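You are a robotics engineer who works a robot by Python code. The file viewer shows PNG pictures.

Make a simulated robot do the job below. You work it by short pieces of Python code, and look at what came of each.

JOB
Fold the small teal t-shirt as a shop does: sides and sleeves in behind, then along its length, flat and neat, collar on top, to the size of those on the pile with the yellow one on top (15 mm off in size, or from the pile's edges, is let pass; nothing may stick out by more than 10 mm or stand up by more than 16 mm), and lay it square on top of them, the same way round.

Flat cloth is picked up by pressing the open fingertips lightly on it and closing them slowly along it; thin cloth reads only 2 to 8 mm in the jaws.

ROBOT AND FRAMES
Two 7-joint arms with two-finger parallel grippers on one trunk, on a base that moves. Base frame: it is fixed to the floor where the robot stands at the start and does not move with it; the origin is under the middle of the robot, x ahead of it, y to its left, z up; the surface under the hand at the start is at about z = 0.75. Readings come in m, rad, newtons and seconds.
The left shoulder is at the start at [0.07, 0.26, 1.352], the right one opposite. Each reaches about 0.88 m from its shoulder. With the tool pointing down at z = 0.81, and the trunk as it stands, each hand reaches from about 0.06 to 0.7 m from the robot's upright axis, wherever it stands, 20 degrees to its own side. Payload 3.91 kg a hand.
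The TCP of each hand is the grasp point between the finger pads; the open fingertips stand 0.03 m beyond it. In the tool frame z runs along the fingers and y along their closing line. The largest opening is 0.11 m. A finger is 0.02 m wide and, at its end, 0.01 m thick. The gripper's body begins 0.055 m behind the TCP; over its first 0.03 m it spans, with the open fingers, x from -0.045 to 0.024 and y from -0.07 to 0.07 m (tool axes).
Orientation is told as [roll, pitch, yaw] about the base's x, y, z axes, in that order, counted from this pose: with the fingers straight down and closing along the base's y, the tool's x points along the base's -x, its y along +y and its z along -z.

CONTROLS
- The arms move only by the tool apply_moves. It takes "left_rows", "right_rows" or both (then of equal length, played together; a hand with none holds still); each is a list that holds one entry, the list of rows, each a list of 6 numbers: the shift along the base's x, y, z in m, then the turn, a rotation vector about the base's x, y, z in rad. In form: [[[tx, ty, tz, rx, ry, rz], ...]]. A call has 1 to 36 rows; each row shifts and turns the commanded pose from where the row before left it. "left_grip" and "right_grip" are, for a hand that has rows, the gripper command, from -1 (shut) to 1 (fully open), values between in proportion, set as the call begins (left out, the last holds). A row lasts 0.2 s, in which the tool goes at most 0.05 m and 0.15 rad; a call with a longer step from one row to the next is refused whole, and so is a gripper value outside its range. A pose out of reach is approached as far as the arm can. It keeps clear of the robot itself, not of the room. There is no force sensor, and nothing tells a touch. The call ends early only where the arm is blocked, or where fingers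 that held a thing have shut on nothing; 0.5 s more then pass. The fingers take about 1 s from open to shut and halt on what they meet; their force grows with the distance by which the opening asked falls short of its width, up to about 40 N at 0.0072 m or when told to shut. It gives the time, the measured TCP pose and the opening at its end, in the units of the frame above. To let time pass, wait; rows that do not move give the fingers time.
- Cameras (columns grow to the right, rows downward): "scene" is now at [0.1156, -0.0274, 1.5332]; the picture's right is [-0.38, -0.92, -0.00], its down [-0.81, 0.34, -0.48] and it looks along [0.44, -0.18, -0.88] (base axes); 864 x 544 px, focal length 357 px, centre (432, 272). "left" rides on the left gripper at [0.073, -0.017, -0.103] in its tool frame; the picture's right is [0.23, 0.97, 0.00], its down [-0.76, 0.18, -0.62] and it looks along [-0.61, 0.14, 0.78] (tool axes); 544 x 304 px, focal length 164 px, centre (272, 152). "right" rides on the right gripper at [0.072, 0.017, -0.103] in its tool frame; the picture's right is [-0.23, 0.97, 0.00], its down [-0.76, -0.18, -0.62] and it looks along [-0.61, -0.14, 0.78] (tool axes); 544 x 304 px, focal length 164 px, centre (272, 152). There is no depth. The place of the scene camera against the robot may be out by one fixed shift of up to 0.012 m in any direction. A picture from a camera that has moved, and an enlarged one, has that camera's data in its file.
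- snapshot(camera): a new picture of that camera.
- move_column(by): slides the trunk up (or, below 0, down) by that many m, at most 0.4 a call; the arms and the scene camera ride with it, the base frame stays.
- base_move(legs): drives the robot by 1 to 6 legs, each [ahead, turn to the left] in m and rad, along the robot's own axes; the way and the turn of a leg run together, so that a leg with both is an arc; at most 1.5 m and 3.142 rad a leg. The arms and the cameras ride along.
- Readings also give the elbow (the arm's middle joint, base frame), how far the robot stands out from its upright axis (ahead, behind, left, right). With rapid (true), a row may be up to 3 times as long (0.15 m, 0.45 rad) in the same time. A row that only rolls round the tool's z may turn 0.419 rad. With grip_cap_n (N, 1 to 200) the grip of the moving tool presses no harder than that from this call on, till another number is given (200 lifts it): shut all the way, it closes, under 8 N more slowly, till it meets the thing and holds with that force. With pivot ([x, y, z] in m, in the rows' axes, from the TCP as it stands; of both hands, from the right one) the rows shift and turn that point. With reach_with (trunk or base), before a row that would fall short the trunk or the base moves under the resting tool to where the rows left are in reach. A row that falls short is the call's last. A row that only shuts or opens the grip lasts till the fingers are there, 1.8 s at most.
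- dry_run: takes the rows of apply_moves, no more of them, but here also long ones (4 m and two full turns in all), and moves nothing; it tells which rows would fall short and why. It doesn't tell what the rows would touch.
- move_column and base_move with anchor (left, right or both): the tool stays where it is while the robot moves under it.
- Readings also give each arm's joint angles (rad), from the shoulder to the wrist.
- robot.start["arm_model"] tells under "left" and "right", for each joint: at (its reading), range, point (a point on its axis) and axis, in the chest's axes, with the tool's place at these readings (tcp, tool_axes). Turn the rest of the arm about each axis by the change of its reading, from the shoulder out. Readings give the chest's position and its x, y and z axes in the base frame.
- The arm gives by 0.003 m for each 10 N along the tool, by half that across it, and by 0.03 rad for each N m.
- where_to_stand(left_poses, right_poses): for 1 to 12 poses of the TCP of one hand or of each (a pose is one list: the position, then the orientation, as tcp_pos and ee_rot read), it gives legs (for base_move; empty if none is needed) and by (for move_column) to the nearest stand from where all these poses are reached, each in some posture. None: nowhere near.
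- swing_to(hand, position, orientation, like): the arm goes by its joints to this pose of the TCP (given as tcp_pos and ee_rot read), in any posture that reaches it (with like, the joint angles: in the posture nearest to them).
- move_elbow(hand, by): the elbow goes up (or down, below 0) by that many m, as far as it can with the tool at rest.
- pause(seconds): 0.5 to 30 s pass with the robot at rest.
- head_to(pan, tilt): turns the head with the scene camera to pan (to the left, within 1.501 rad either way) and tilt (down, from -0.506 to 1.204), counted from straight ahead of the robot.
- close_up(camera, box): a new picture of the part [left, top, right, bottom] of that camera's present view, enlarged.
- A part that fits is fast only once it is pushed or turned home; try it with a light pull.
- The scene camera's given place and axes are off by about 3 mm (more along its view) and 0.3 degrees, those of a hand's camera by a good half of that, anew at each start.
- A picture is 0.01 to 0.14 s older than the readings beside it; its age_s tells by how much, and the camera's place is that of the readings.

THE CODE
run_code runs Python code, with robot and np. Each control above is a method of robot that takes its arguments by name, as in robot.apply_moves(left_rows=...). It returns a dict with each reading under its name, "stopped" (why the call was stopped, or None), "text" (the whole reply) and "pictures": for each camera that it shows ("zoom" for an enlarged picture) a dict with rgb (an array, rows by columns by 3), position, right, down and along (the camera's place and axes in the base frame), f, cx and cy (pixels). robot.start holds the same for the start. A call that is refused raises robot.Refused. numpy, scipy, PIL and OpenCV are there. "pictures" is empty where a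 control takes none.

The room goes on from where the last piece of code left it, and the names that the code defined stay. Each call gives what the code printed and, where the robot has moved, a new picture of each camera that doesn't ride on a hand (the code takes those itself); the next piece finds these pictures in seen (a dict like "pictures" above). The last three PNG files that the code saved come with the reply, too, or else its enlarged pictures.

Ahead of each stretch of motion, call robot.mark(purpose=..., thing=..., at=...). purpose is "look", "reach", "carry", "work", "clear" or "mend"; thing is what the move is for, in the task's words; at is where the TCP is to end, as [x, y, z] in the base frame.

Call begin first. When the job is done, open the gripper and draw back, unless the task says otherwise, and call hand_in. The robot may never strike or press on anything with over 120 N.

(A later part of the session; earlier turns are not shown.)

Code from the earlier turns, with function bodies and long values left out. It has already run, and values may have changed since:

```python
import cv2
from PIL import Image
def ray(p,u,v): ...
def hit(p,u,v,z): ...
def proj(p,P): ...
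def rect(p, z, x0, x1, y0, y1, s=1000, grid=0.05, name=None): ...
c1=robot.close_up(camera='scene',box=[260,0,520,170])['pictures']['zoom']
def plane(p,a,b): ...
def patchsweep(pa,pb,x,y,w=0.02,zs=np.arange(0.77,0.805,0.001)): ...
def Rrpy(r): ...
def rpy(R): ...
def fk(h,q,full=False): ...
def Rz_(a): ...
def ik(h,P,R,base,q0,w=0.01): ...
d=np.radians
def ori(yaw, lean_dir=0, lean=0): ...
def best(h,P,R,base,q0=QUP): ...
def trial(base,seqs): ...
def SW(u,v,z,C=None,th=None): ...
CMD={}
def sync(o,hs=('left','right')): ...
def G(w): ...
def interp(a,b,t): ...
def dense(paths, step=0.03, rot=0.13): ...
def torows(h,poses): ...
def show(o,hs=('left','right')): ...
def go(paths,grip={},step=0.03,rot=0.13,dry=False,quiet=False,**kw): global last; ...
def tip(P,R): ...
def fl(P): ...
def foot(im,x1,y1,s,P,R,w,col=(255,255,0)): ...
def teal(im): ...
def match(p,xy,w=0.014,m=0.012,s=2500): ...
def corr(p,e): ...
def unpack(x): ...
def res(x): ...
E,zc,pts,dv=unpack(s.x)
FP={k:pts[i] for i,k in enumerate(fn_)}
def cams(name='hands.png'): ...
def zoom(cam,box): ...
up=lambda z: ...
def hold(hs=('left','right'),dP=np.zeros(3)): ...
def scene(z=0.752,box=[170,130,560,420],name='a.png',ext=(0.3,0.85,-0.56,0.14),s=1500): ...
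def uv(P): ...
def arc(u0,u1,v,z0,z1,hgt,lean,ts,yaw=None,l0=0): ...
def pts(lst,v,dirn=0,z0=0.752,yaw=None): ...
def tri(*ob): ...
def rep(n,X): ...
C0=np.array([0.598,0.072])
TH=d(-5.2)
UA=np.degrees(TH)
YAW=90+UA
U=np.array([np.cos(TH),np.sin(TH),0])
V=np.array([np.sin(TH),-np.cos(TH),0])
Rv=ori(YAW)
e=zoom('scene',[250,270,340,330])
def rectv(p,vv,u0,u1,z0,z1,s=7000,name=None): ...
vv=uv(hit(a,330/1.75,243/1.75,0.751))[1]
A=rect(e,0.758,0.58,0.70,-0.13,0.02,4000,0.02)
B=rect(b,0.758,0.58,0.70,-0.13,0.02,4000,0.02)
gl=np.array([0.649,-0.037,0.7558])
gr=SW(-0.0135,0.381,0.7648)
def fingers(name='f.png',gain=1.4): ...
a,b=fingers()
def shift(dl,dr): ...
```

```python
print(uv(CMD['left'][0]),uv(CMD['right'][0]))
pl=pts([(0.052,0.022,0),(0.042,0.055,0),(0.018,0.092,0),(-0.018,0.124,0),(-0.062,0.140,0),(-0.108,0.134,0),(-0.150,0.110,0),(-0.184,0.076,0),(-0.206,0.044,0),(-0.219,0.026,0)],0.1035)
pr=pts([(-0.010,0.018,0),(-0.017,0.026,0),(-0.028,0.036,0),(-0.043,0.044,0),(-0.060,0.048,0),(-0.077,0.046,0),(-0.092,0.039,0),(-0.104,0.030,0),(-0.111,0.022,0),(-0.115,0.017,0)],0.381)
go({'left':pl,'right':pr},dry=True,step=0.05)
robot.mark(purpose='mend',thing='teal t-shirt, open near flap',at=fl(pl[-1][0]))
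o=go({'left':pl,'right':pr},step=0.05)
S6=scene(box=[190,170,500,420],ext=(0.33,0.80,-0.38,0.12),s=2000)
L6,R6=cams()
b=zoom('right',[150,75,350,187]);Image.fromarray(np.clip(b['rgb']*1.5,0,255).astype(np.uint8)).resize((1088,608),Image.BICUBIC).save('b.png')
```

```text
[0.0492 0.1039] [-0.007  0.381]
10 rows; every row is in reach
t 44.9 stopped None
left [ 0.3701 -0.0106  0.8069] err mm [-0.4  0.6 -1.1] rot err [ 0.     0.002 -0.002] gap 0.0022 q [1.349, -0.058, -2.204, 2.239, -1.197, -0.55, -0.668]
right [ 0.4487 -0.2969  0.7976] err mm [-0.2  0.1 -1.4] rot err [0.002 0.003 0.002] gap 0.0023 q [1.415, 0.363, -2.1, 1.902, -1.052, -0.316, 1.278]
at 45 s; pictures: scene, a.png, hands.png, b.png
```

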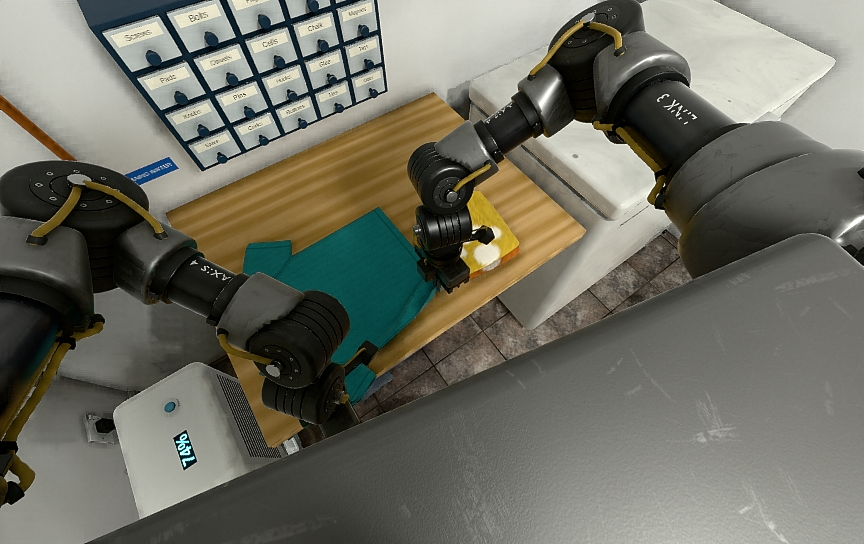

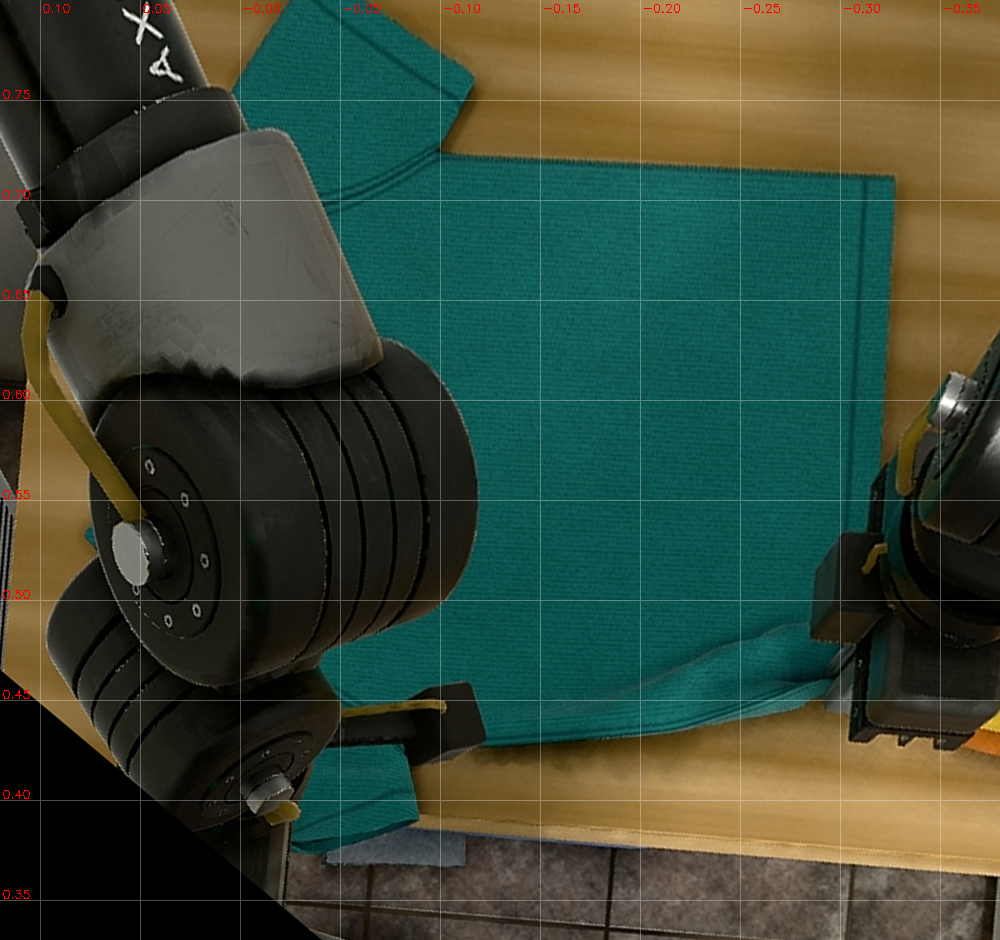

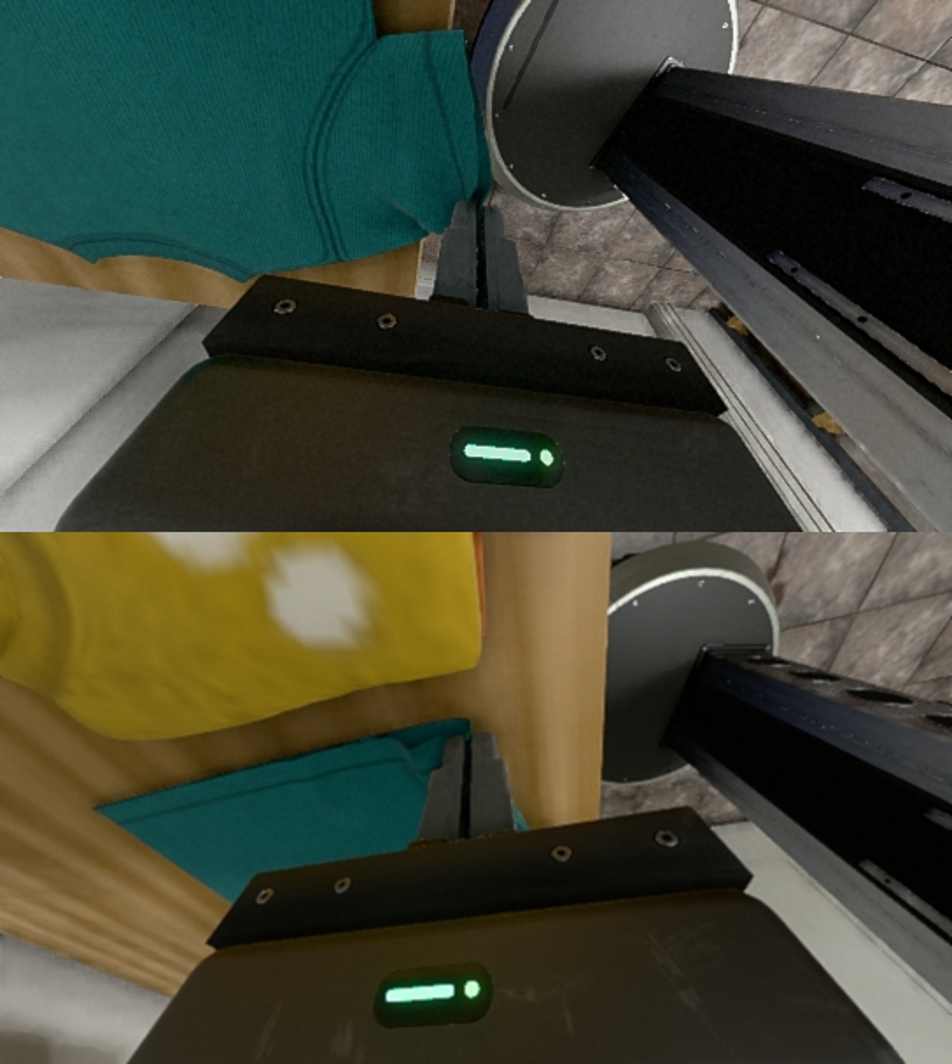

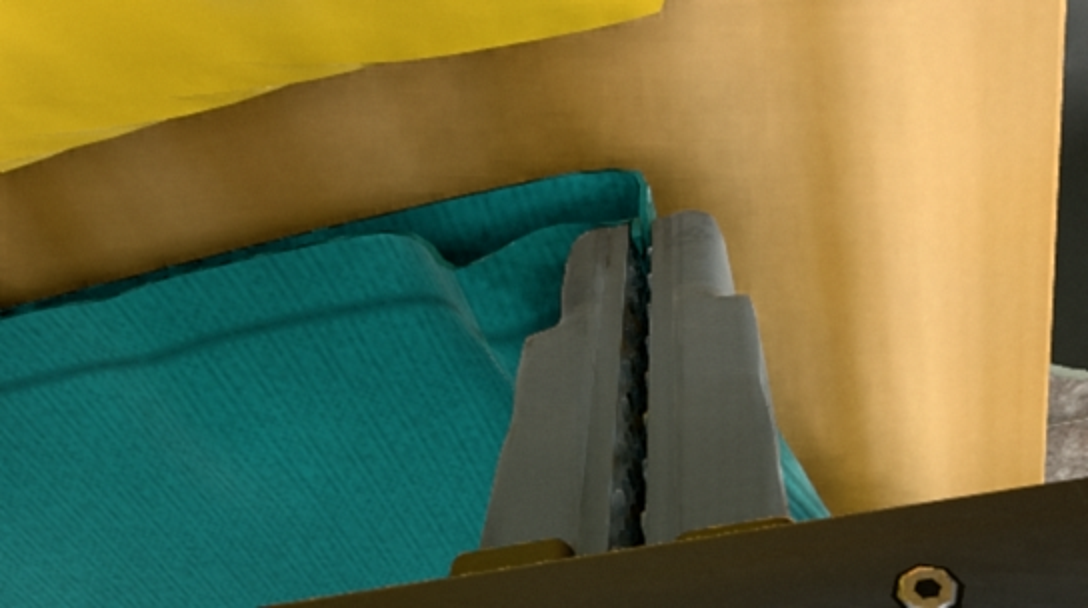

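```python
pl0,pr0=CMD['left'][0],CMD['right'][0]
dl=-0.036*U-up(0.006)+0.002*V;dr=-0.051*U-up(0.005)+0.002*V
ts=(0.2,0.5,0.8,1.0)
o=go({'left':[(pl0+dl*t,Rv) for t in ts],'right':[(pr0+dr*t,Rv) for t in ts]})
S6=scene(box=[190,170,500,420],ext=(0.33,0.80,-0.38,0.12),s=2000)
L6,R6=cams()
b=zoom('right',[150,75,350,187]);Image.fromarray(np.clip(b['rgb']*1.5,0,255).astype(np.uint8)).resize((1088,608),Image.BICUBIC).save('b.png')
```

```text
t 46.4 stopped None
left [ 0.3348 -0.0093  0.8015] err mm [ 0.3  0.7 -0.5] rot err [ 0.     0.    -0.002] gap 0.0022 q [1.299, -0.159, -2.238, 2.267, -1.248, -0.6, -0.511]
right [ 0.3981 -0.2949  0.7927] err mm [ 0.1 -0.5 -1.3] rot err [0.004 0.002 0.002] gap 0.0023 q [1.389, 0.389, -2.147, 2.054, -1.052, -0.435, 1.384]
at 47 s; pictures: scene, a.png, hands.png, b.png
```

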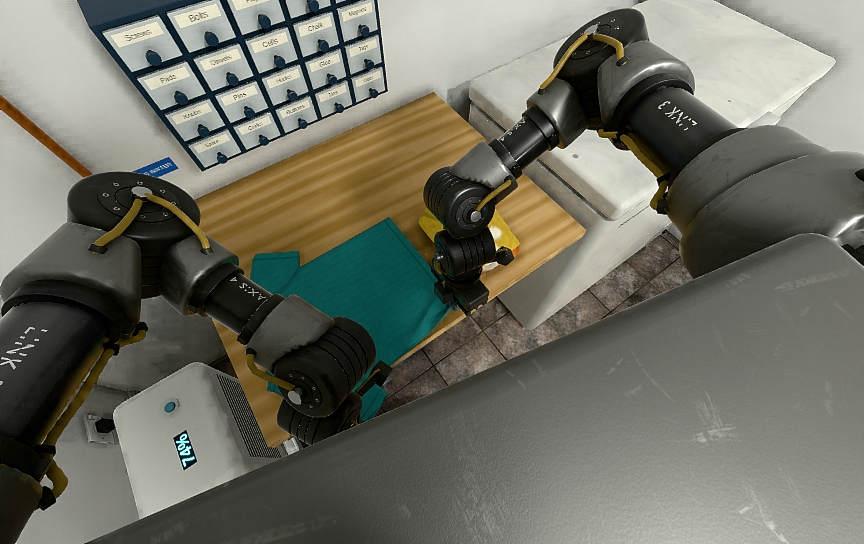

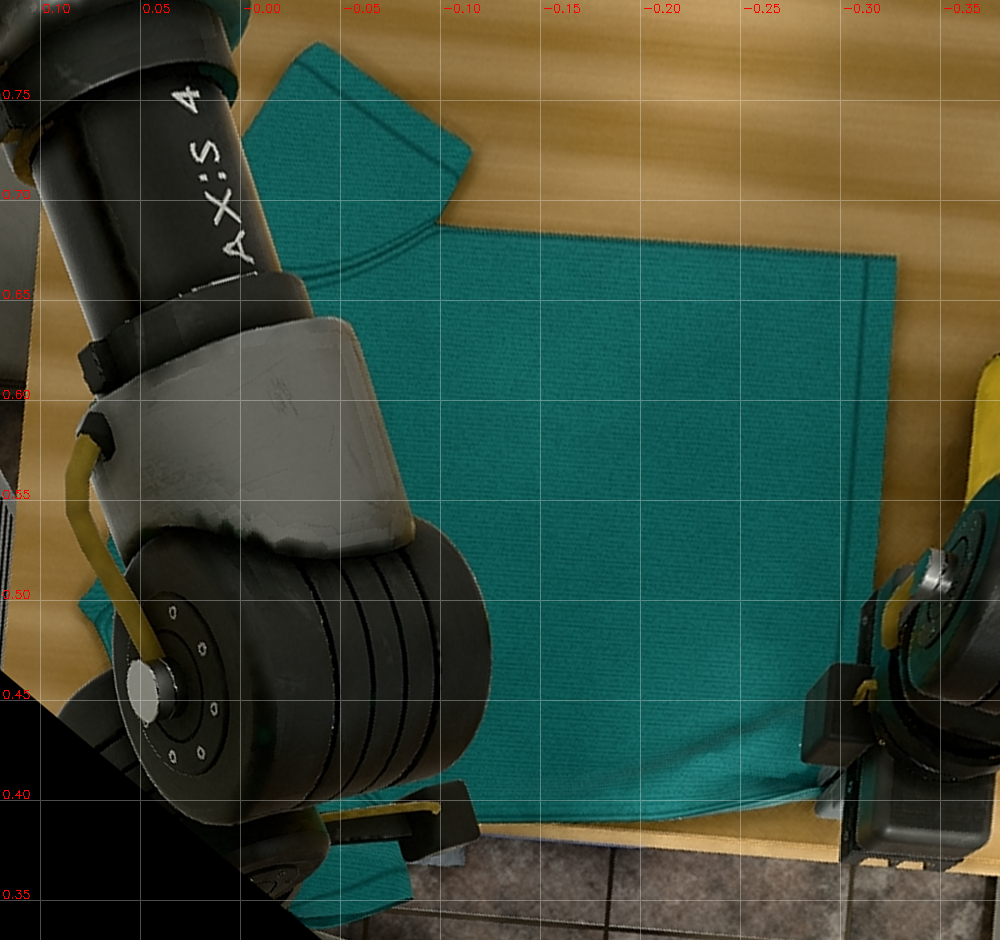

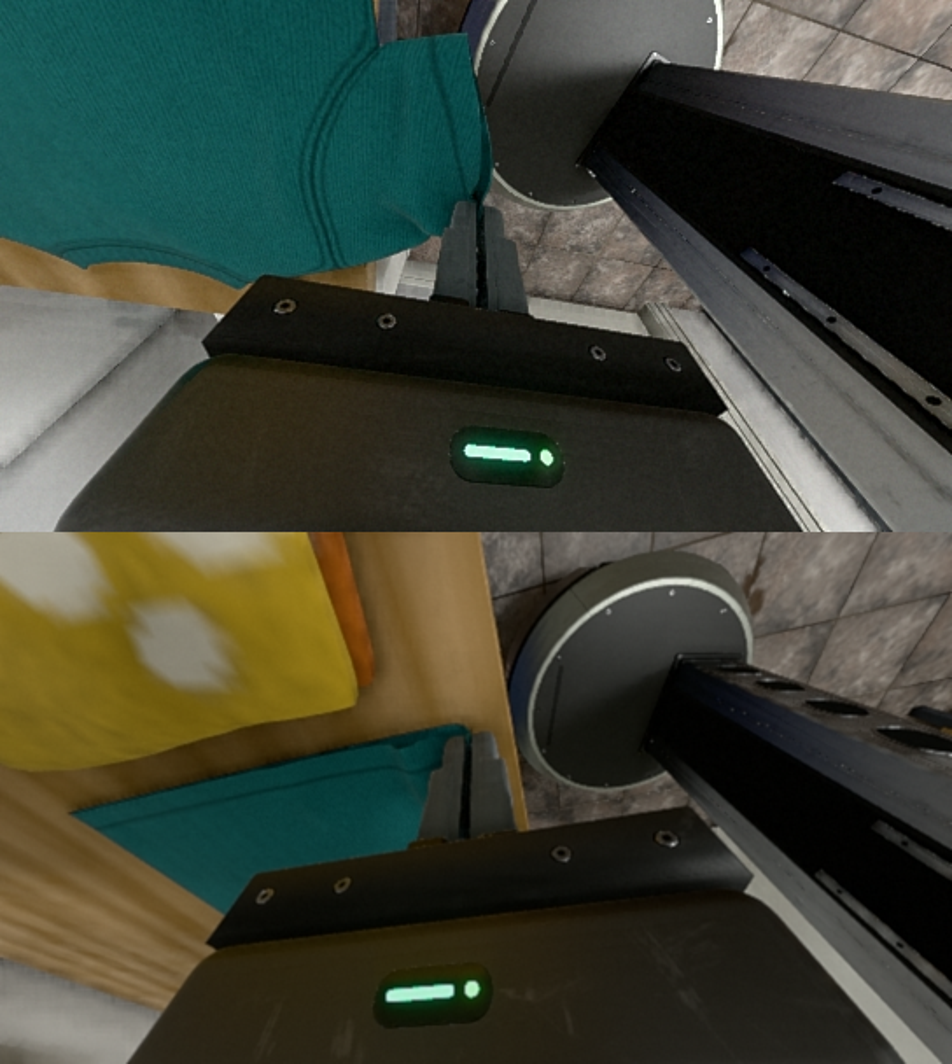

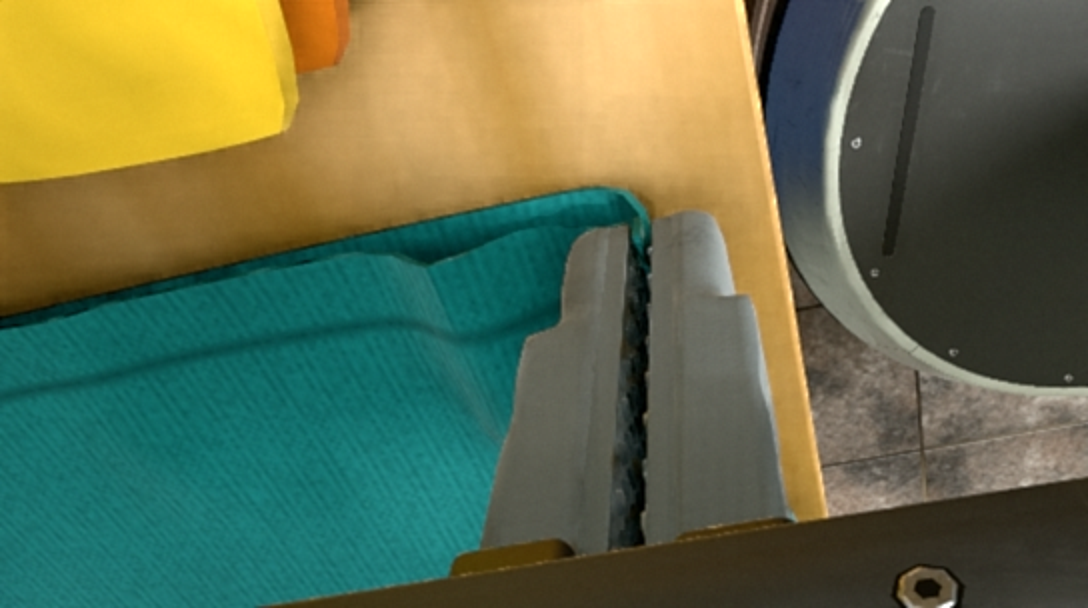

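```python
def setframe(c,th):
    global C0,TH,UA,YAW,U,V,Rv
    C0=np.array(c);TH=th;UA=np.degrees(TH);YAW=90+UA
    U=np.array([np.cos(TH),np.sin(TH),0]);V=np.array([np.sin(TH),-np.cos(TH),0]);Rv=ori(YAW)
C00=(FP['colF']+FP['colN'])/2
def fitframe(new):
    A=np.array([FP[k] for k in new]);B=np.array([new[k] for k in new]);a=A-A.mean(0);b=B-B.mean(0)
    ang=np.arctan2((a[:,0]*b[:,1]-a[:,1]*b[:,0]).sum(),(a*b).sum());R=Rz_(ang)[:2,:2]
    print('res mm',((a@R.T-b)*1000).round(1).tolist());setframe(R@(C00-A.mean(0))+B.mean(0),d(-4.62)+ang);print(C0,UA)
fitframe({'hemF':(0.672,-0.328),'pitF':(0.688,-0.099),'colN':(0.498,0.081),'slF1':(0.779,-0.039),'slF2':(0.726,-0.116)})
print(uv(CMD['left'][0]),uv(CMD['right'][0]))
vl=uv(CMD['left'][0])[1];vr=uv(CMD['right'][0])[1]
pl=pts([(-0.202,0.036,0),(-0.182,0.064,0),(-0.156,0.088,0),(-0.126,0.100,2),(-0.100,0.101,6),(-0.076,0.093,13),(-0.054,0.079,20),(-0.033,0.062,27),(-0.013,0.046,33),(0.004,0.033,35),(0.018,0.023,35),(0.029,0.017,35),(0.036,0.015,35)],vl-0.002)
pr=pts([(-0.119,0.017,0),(-0.115,0.023,0),(-0.108,0.029,0),(-0.099,0.033,2),(-0.090,0.035,6),(-0.081,0.035,12),(-0.073,0.033,18),(-0.065,0.029,24),(-0.058,0.025,30),(-0.053,0.021,32),(-0.049,0.018,32),(-0.047,0.016,32),(-0.046,0.015,32)],vr)
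go({'left':pl,'right':pr},dry=True,step=0.05)
robot.mark(purpose='work',thing='teal t-shirt, fold near side in',at=fl(pl[-1][0]))
o=go({'left':pl,'right':pr},step=0.05)
S5=scene(box=[220,200,480,410],ext=(0.38,0.72,-0.36,0.12),s=2200)
a,b=fingers()
c=zoom('scene',[230,270,370,400]);Image.fromarray(c['rgb']).save('c.png')
```

```text
res mm [[0.4, -0.7], [-0.9, -1.7], [-0.7, 1.4], [0.6, 0.3], [0.7, 0.7]]
[0.54623196 0.07909553] -3.430925728553558
[-0.206   0.1016] [-0.1256  0.3817]
13 rows; every row is in reach
t 49.7 stopped None
left [ 0.5932 -0.0231  0.7905] err mm [-0.2  0.4 -1.1] rot err [0.    0.    0.002] gap 0.0022 q [1.4, 0.112, -2.258, 1.082, -1.044, 0.74, -1.892]
right [ 0.493  -0.3003  0.7912] err mm [-0.3 -0.2 -1.2] rot err [-0.002 -0.003  0.   ] gap 0.0023 q [1.393, 0.037, -2.229, 1.103, -1.276, 0.541, 0.798]
at 50 s; pictures: scene, a.png, f.png, c.png
```

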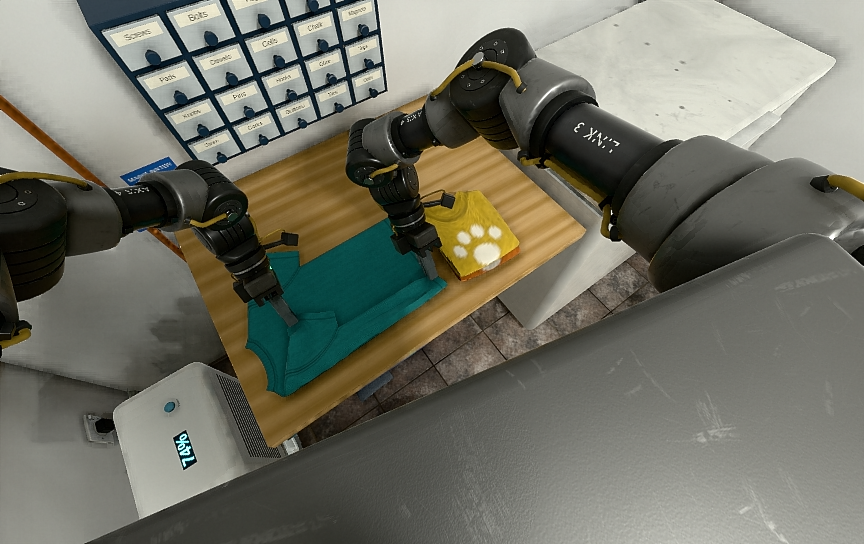

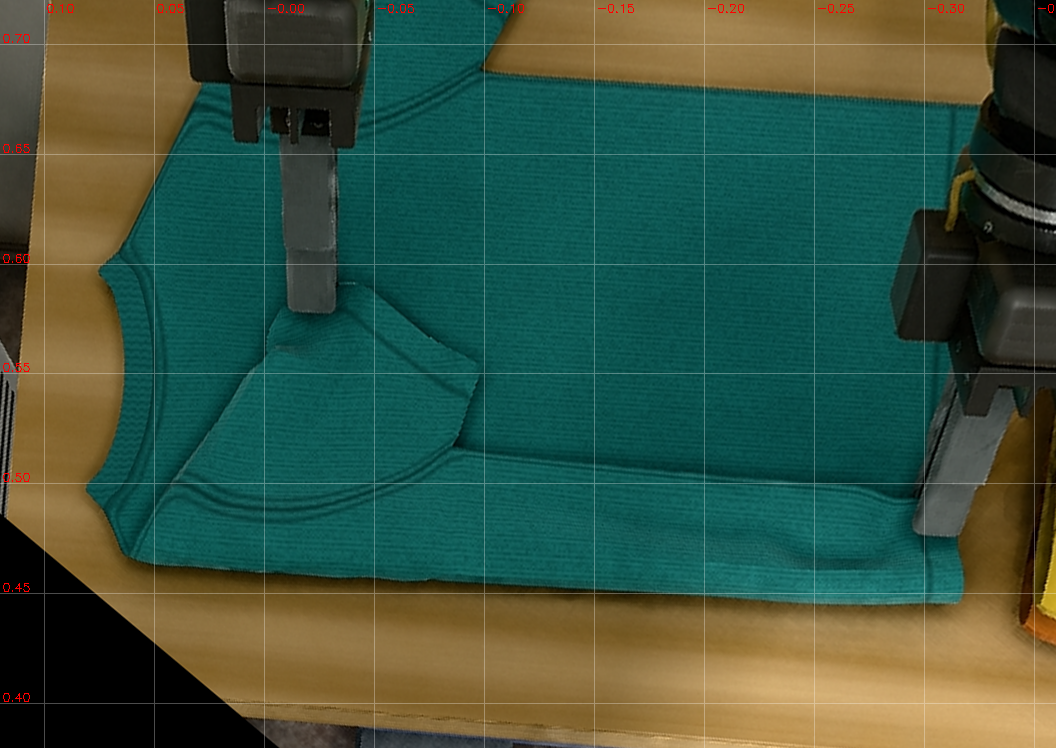

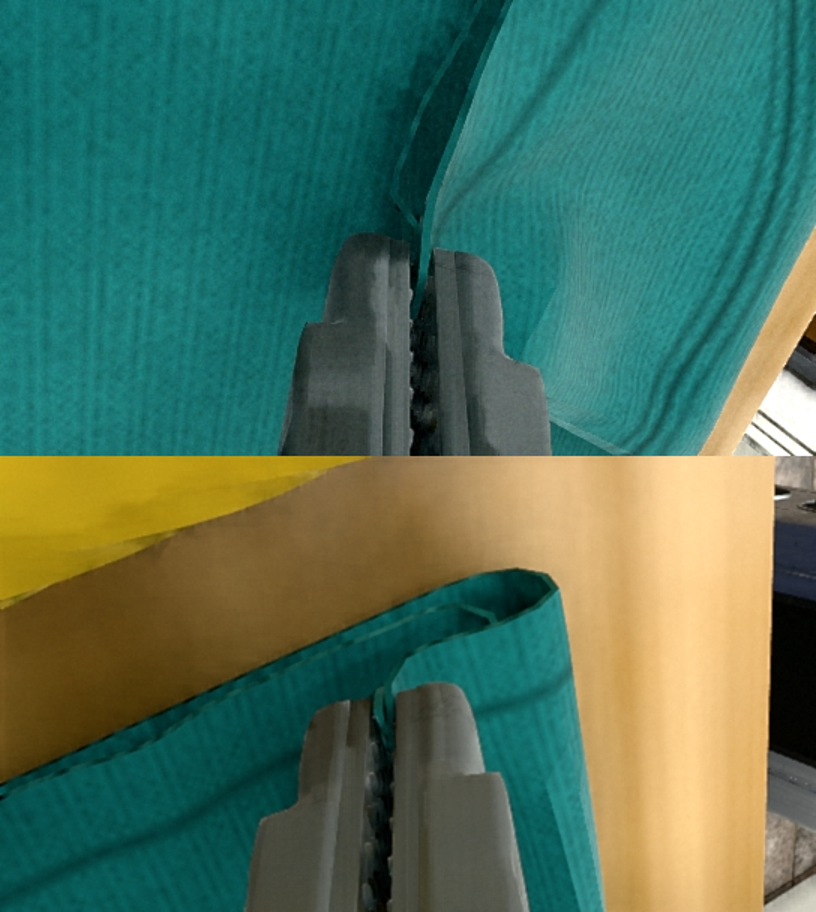

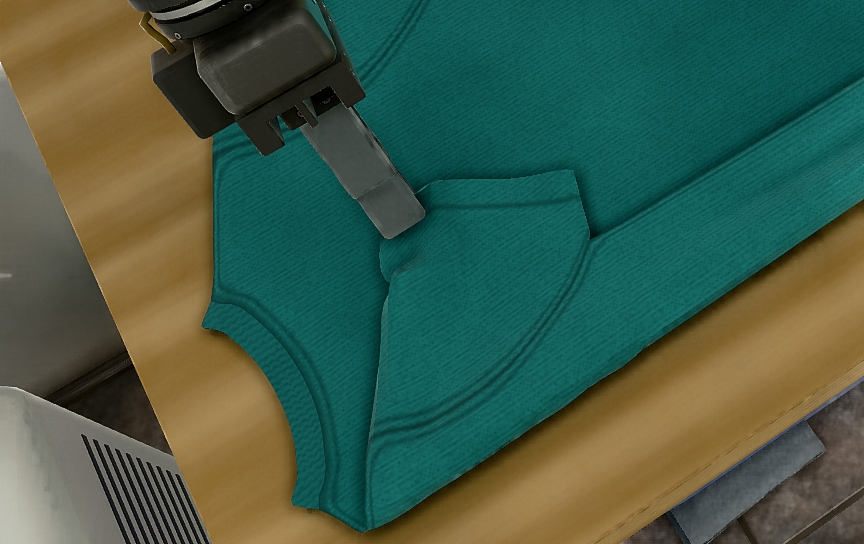

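```python
o=go({'left':pts([(0.043,0.014,35)],vl-0.002),'right':pts([(-0.046,0.014,32)],vr)},quiet=True)
pl=pts([(0.043,0.017,35),(0.046,0.020,35),(0.058,0.027,31),(0.080,0.036,24),(0.11,0.042,16)],vl-0.002)
pr=pts([(-0.047,0.017,32),(-0.045,0.021,32),(-0.034,0.031,29),(-0.012,0.040,23),(0.02,0.044,15)],vr)
robot.mark(purpose='clear',thing='teal t-shirt, near side',at=fl(pl[-1][0]))
o=go({'left':pl,'right':pr},grip={'left':0.024,'right':0.021},step=0.05,rot=0.145)
S5=scene(box=[220,180,480,410],ext=(0.40,0.80,-0.36,0.12),s=2200)
a=zoom('right',[270,70,450,171]);b=zoom('left',[250,30,450,160])
Image.fromarray(np.clip(np.vstack([a['rgb'],b['rgb']])*1.4,0,255).astype(np.uint8)).resize((952,1064),Image.BICUBIC).save('b.png')
rectv(a,0.397,-0.095,0.03,0.745,0.785,8000,'c.png');
```

```text
t 51.9 stopped None
left [ 0.659  -0.0268  0.8223] err mm [ 0.7  0.6 -0.5] rot err [ 0.002 -0.     0.002] gap 0.0242 q [1.517, 0.182, -2.208, 1.234, -1.002, 0.424, -1.796]
right [ 0.5512 -0.3039  0.8239] err mm [ 0.1 -0.3 -1.1] rot err [-0.003  0.002  0.   ] gap 0.0213 q [1.499, 0.122, -2.145, 1.276, -1.152, 0.302, 0.927]
at 52 s; pictures: scene, a.png, b.png, c.png
```

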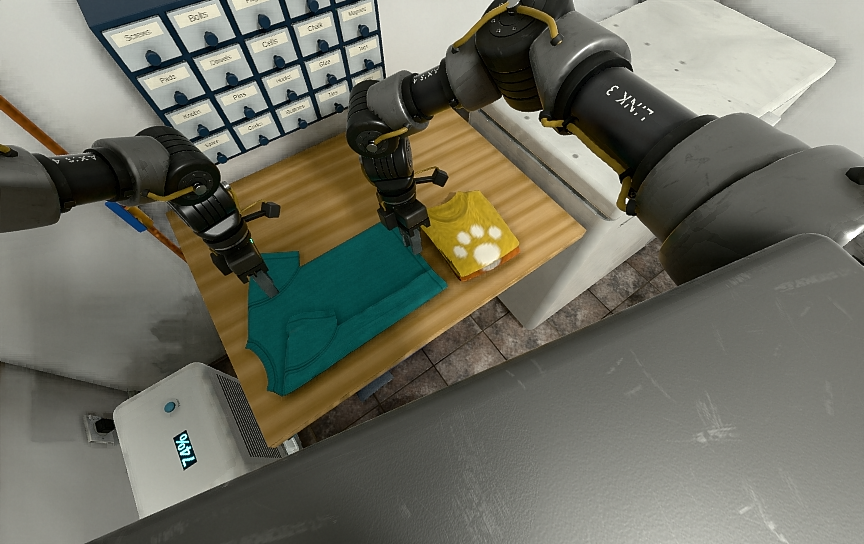

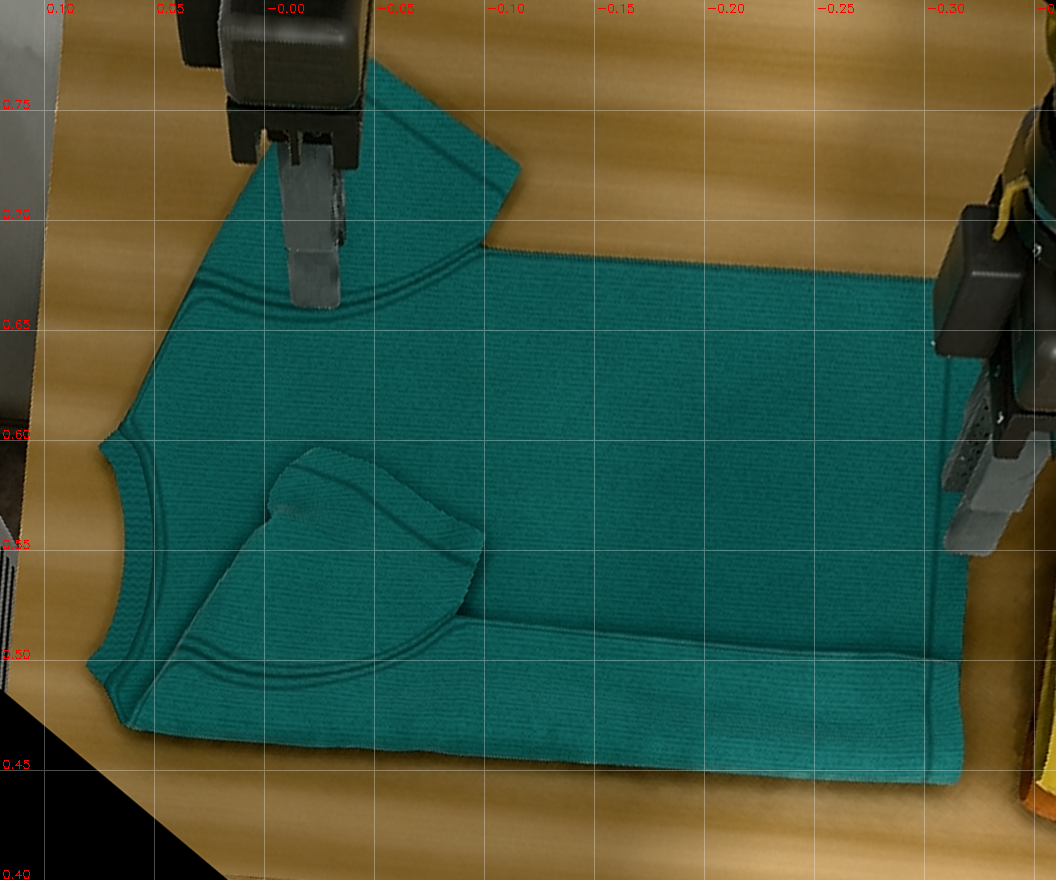

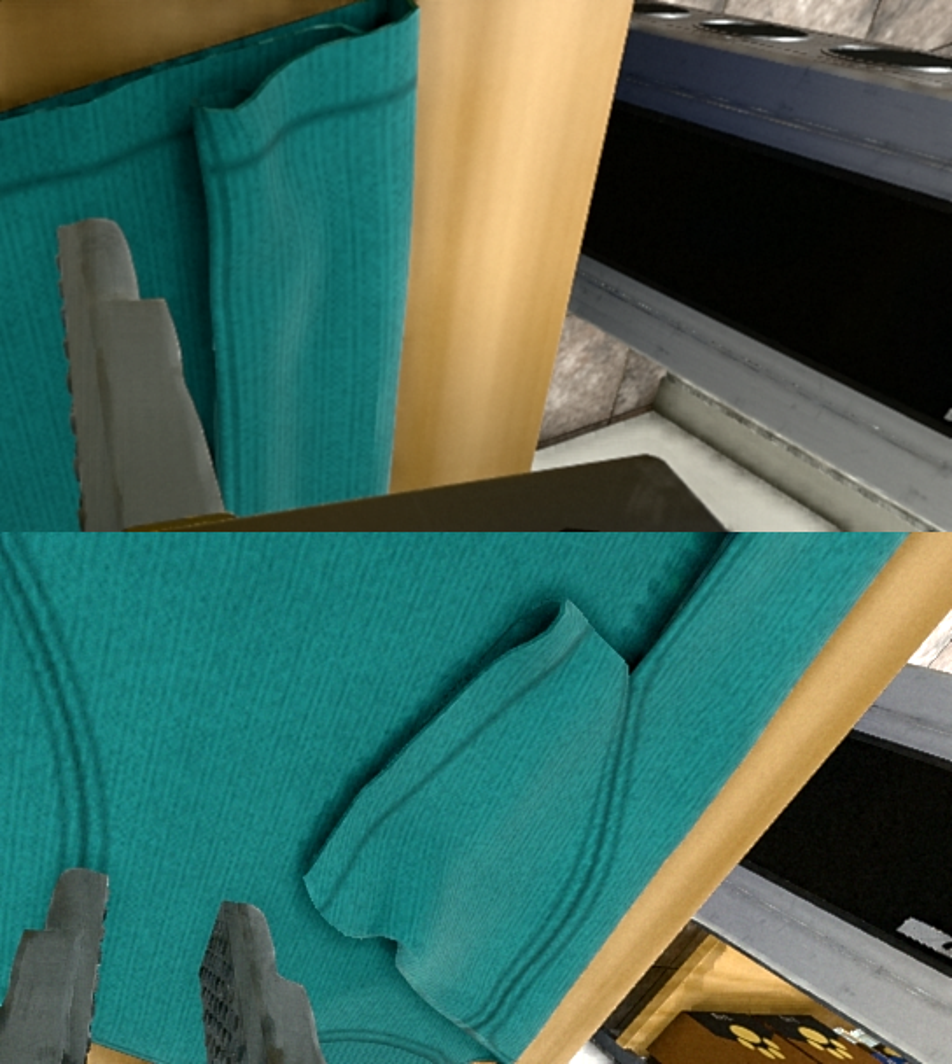

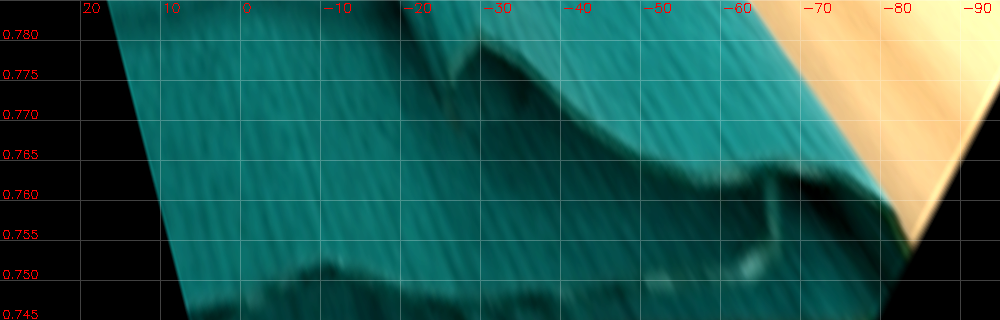

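```python
k=zoom('scene',[150,60,330,180]);Image.fromarray(k['rgb']).save('c.png')
L7,R7=cams(None)
A=rect(L7,0.752,0.66,0.82,-0.14,0.02,3500,0.02);B=rect(R7,0.752,0.58,0.74,-0.38,-0.22,3500,0.02)
Image.fromarray(np.hstack([A,B])).save('a.png')
```

```text
at 52 s; pictures: c.png, a.png
```

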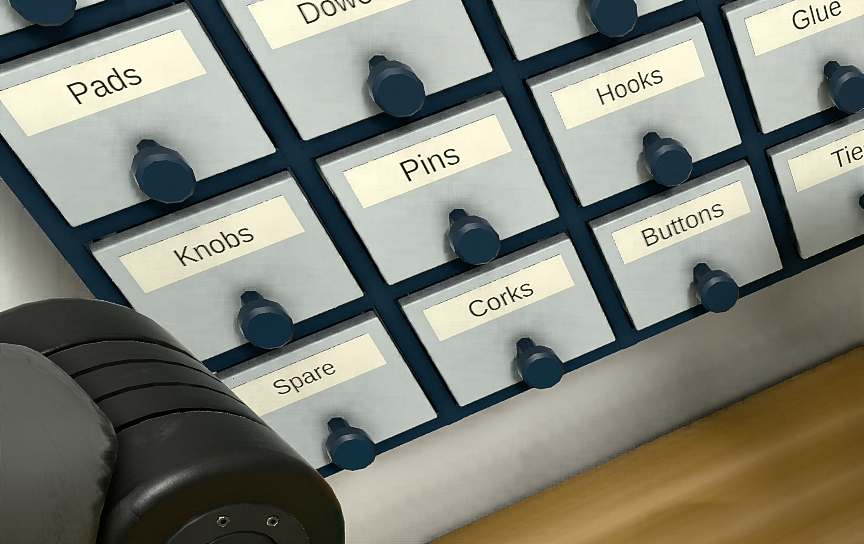

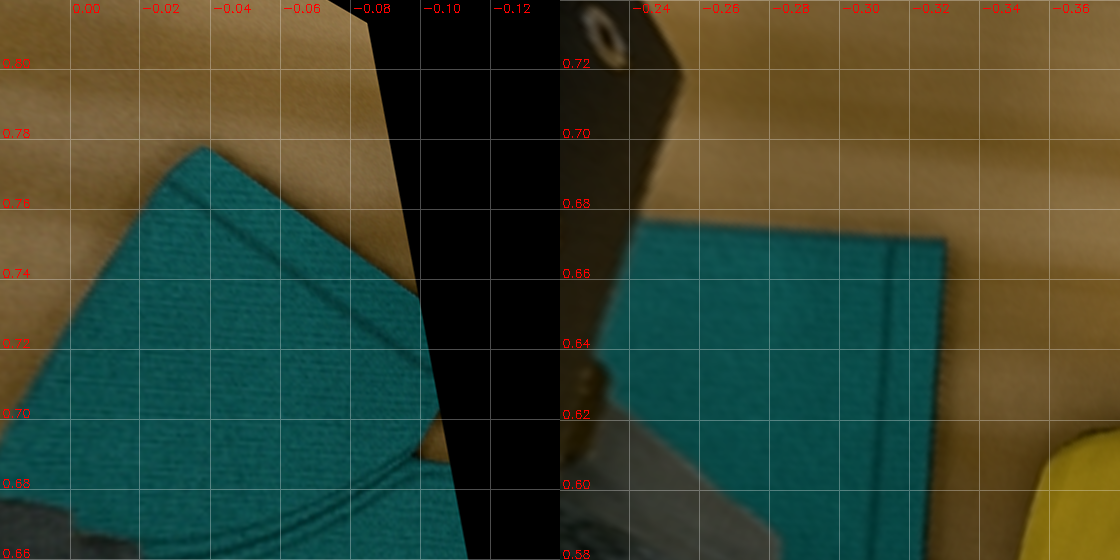

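```python
c1c=corr(c1,E['scene'])
ks=[tri((c1c,277,414),(k,353,448)),tri((c1c,387,392),(k,542,369)),tri((c1c,259,340),(k,268,326)),tri((c1c,235,256),(k,167,177)),tri((c1c,490,370),(k,720,294))]
for x in ks: print(x[0].round(3),round(x[1],4))
print(uv([0.778,-0.038]),uv([0.671,-0.330]))
Rl=ori(YAW,UA,1.5)
gl=SW(0.2275,0.108,0.7515);gr=SW(0.1385,0.384,0.7515)
paths={'left':[tip(SW(0.17,0.104,0.790),ori(YAW,UA,7)),tip(gl+[-0.012,0,0.028],Rl),tip(gl+up(0.012),Rl)],'right':[tip(SW(0.085,0.383,0.790),ori(YAW,UA,7)),tip(gr+[-0.012,0,0.028],Rl),tip(gr+up(0.012),Rl)]}
go(paths,dry=True,step=0.04)
if min(x[0][0] for x in ks[:4])>0.845:
    robot.mark(purpose='reach',thing='teal t-shirt, far sleeve and far hem corner',at=fl(gl+up(0.03)))
    o=go(paths,step=0.04)
    L7,R7=cams(None)
    A=rect(L7,0.752,0.70,0.82,-0.10,0.02,4500,0.02);B=rect(R7,0.752,0.60,0.72,-0.37,-0.25,4500,0.02)
    foot(A,0.82,0.02,4500,gl,Rv,0.024);foot(B,0.72,-0.25,4500,gr,Rv,0.021)
    Image.fromarray(np.hstack([A,B])).save('a.png')
```

```text
[ 0.882 -0.099  0.919] 0.0001
[ 0.852 -0.181  0.937] 0.0003
[ 0.862 -0.098  0.998] 0.0005
[ 0.872 -0.098  1.056] 0.0002
[ 0.901 -0.282  0.892] 0.0001
[0.2384 0.103 ] [0.149  0.4009]
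5 rows; every row is in reach
t 53.5 stopped None
left [ 0.7673 -0.0417  0.7929] err mm [-0.3  0.7 -0.6] rot err [0.003 0.009 0.002] gap 0.0242 q [1.398, 0.023, -2.262, 0.691, -0.976, 0.415, -2.049]
right [ 0.6618 -0.3124  0.7925] err mm [-0.5  0.2 -1. ] rot err [-0.002  0.004  0.   ] gap 0.0213 q [1.407, -0.047, -2.239, 0.77, -0.99, 0.346, 0.726]
at 53 s; pictures: scene, a.png
```

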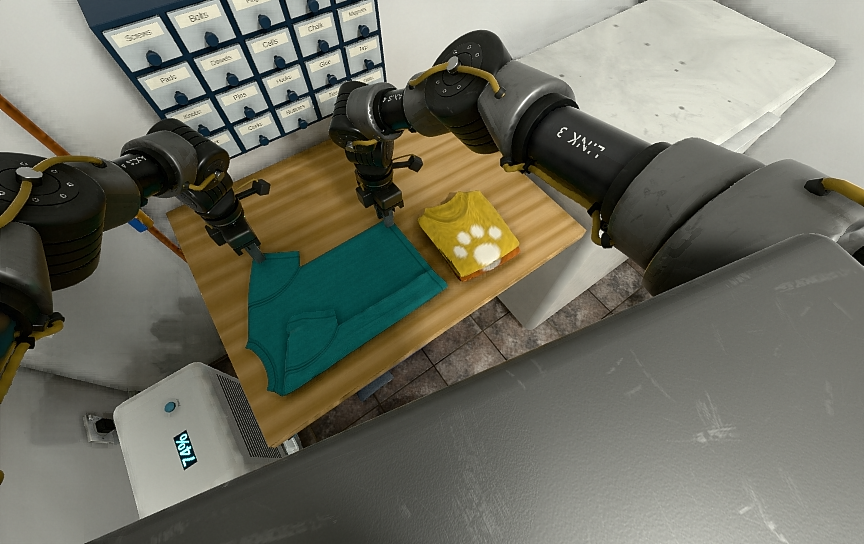

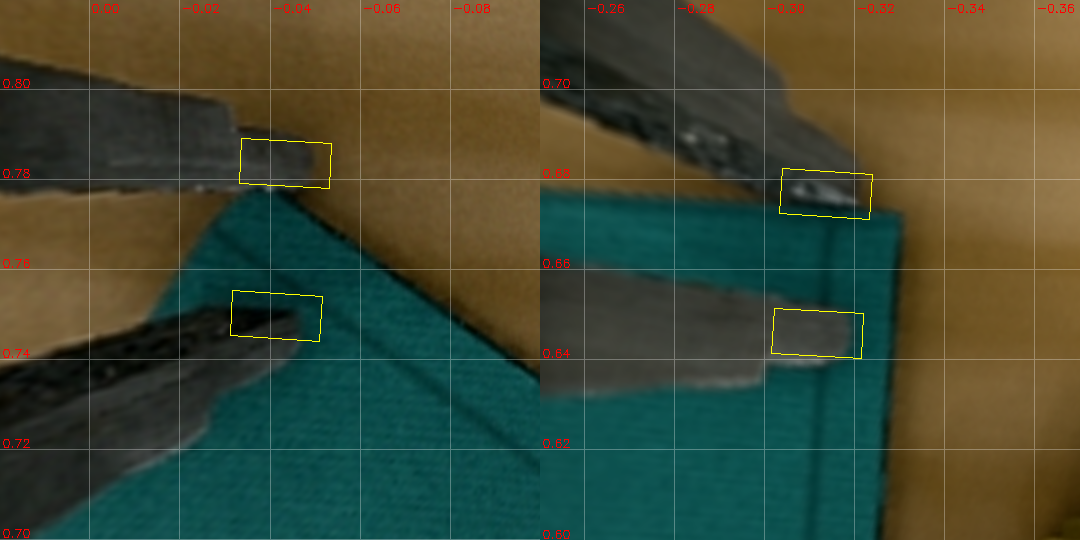

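```python
gl=SW(0.2288,0.107,0.7522);gr=SW(0.1412,0.384,0.7524)
o=go({'left':[tip(gl+up(.003),Rl),tip(gl,Rl)],'right':[tip(gr+up(.003),Rl),tip(gr,Rl)]})
robot.mark(purpose='work',thing='teal t-shirt, pinch far side',at=fl(CMD['left'][0]))
o=go(shift(-0.003*U,-0.002*U),grip={'left':0.018,'right':0.017},quiet=True)
o=go(shift(-0.0025*U,-0.002*U),grip={'left':0.013,'right':0.013})
fingers('f1.png');
```

```text
t 54.4 stopped None
left [ 0.7688 -0.0404  0.7824] err mm [-0.2  1.1  0.2] rot err [0.002 0.007 0.004] gap 0.0242 q [1.372, 0.005, -2.286, 0.635, -0.956, 0.442, -2.059]
right [ 0.6651 -0.3127  0.7821] err mm [ 0.1  0.  -0.3] rot err [-0.002  0.002  0.   ] gap 0.0213 q [1.358, -0.075, -2.206, 0.656, -1.025, 0.344, 0.646]
t 56.4 stopped None
left [ 0.7641 -0.0408  0.7825] err mm [0.6 0.3 0.3] rot err [-0.002  0.005  0.   ] gap 0.0112 q [1.381, 0.028, -2.257, 0.696, -0.958, 0.396, -2.046]
right [ 0.6616 -0.3127  0.7823] err mm [ 0.6 -0.2 -0.1] rot err [-0.002  0.002  0.   ] gap 0.0127 q [1.365, -0.056, -2.187, 0.702, -1.026, 0.314, 0.658]
at 56 s; pictures: scene, f1.png
```

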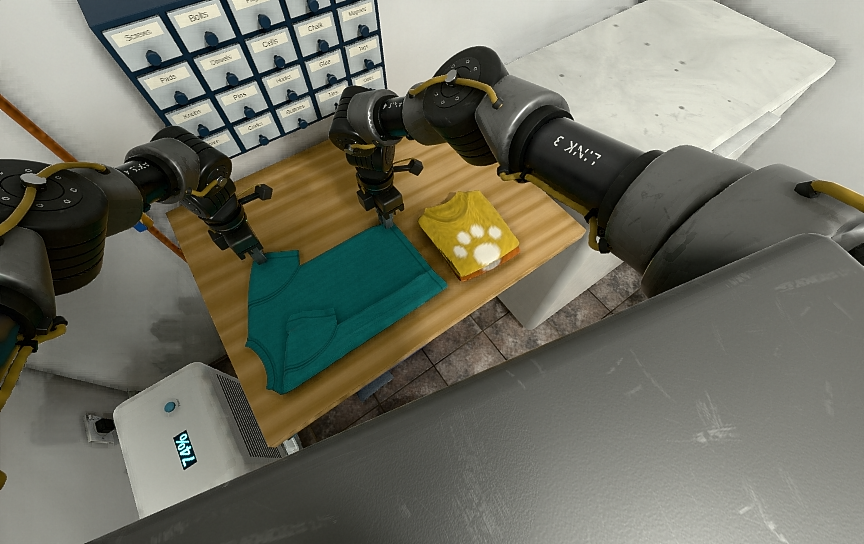

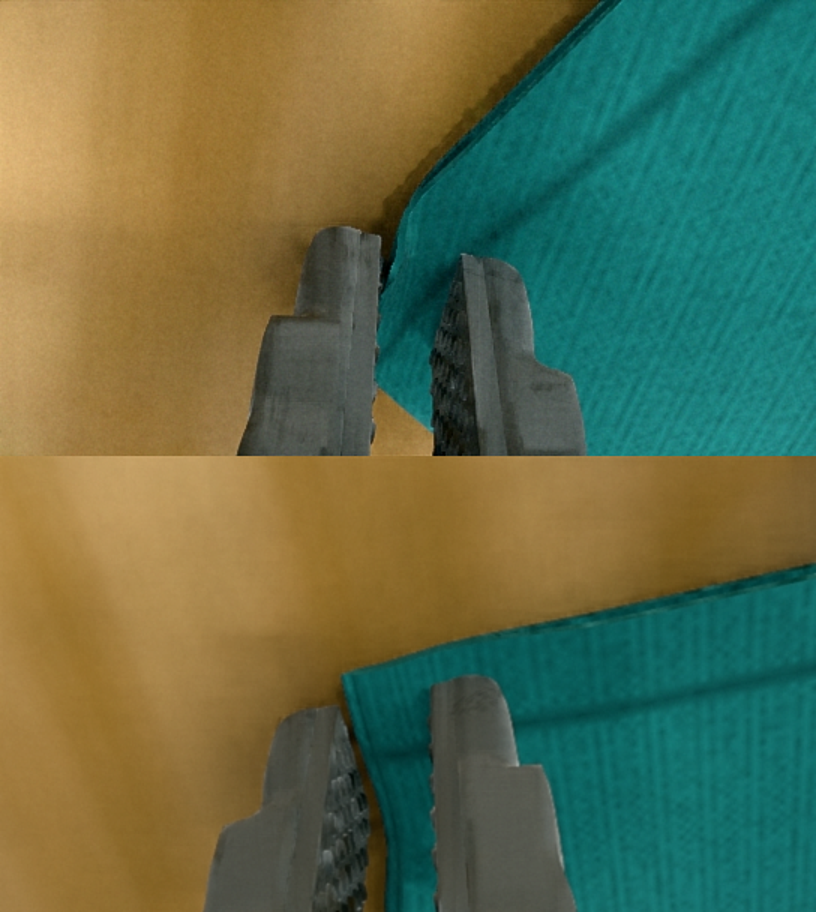

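```python
o=go(shift(-0.0045*U,-0.0045*U),grip={'left':0.0,'right':0.0})
fingers('f2.png');
print(uv(CMD['left'][0]),uv(CMD['right'][0]))
S8=scene(box=[220,180,480,410],ext=(0.40,0.80,-0.36,0.12),s=2200)
```

```text
t 57.3 stopped None
left [ 0.759  -0.0407  0.7828] err mm [-0.   0.2  0.6] rot err [-0.002  0.004  0.   ] gap 0.0018 q [1.388, 0.045, -2.238, 0.745, -0.962, 0.363, -2.03]
right [ 0.6565 -0.3123  0.7825] err mm [ 0.  -0.1  0.1] rot err [-0.003  0.002 -0.001] gap 0.0012 q [1.37, -0.033, -2.166, 0.754, -1.03, 0.278, 0.677]
[0.2196 0.107 ] [0.1335 0.384 ]
at 57 s; pictures: scene, f2.png, a.png
```

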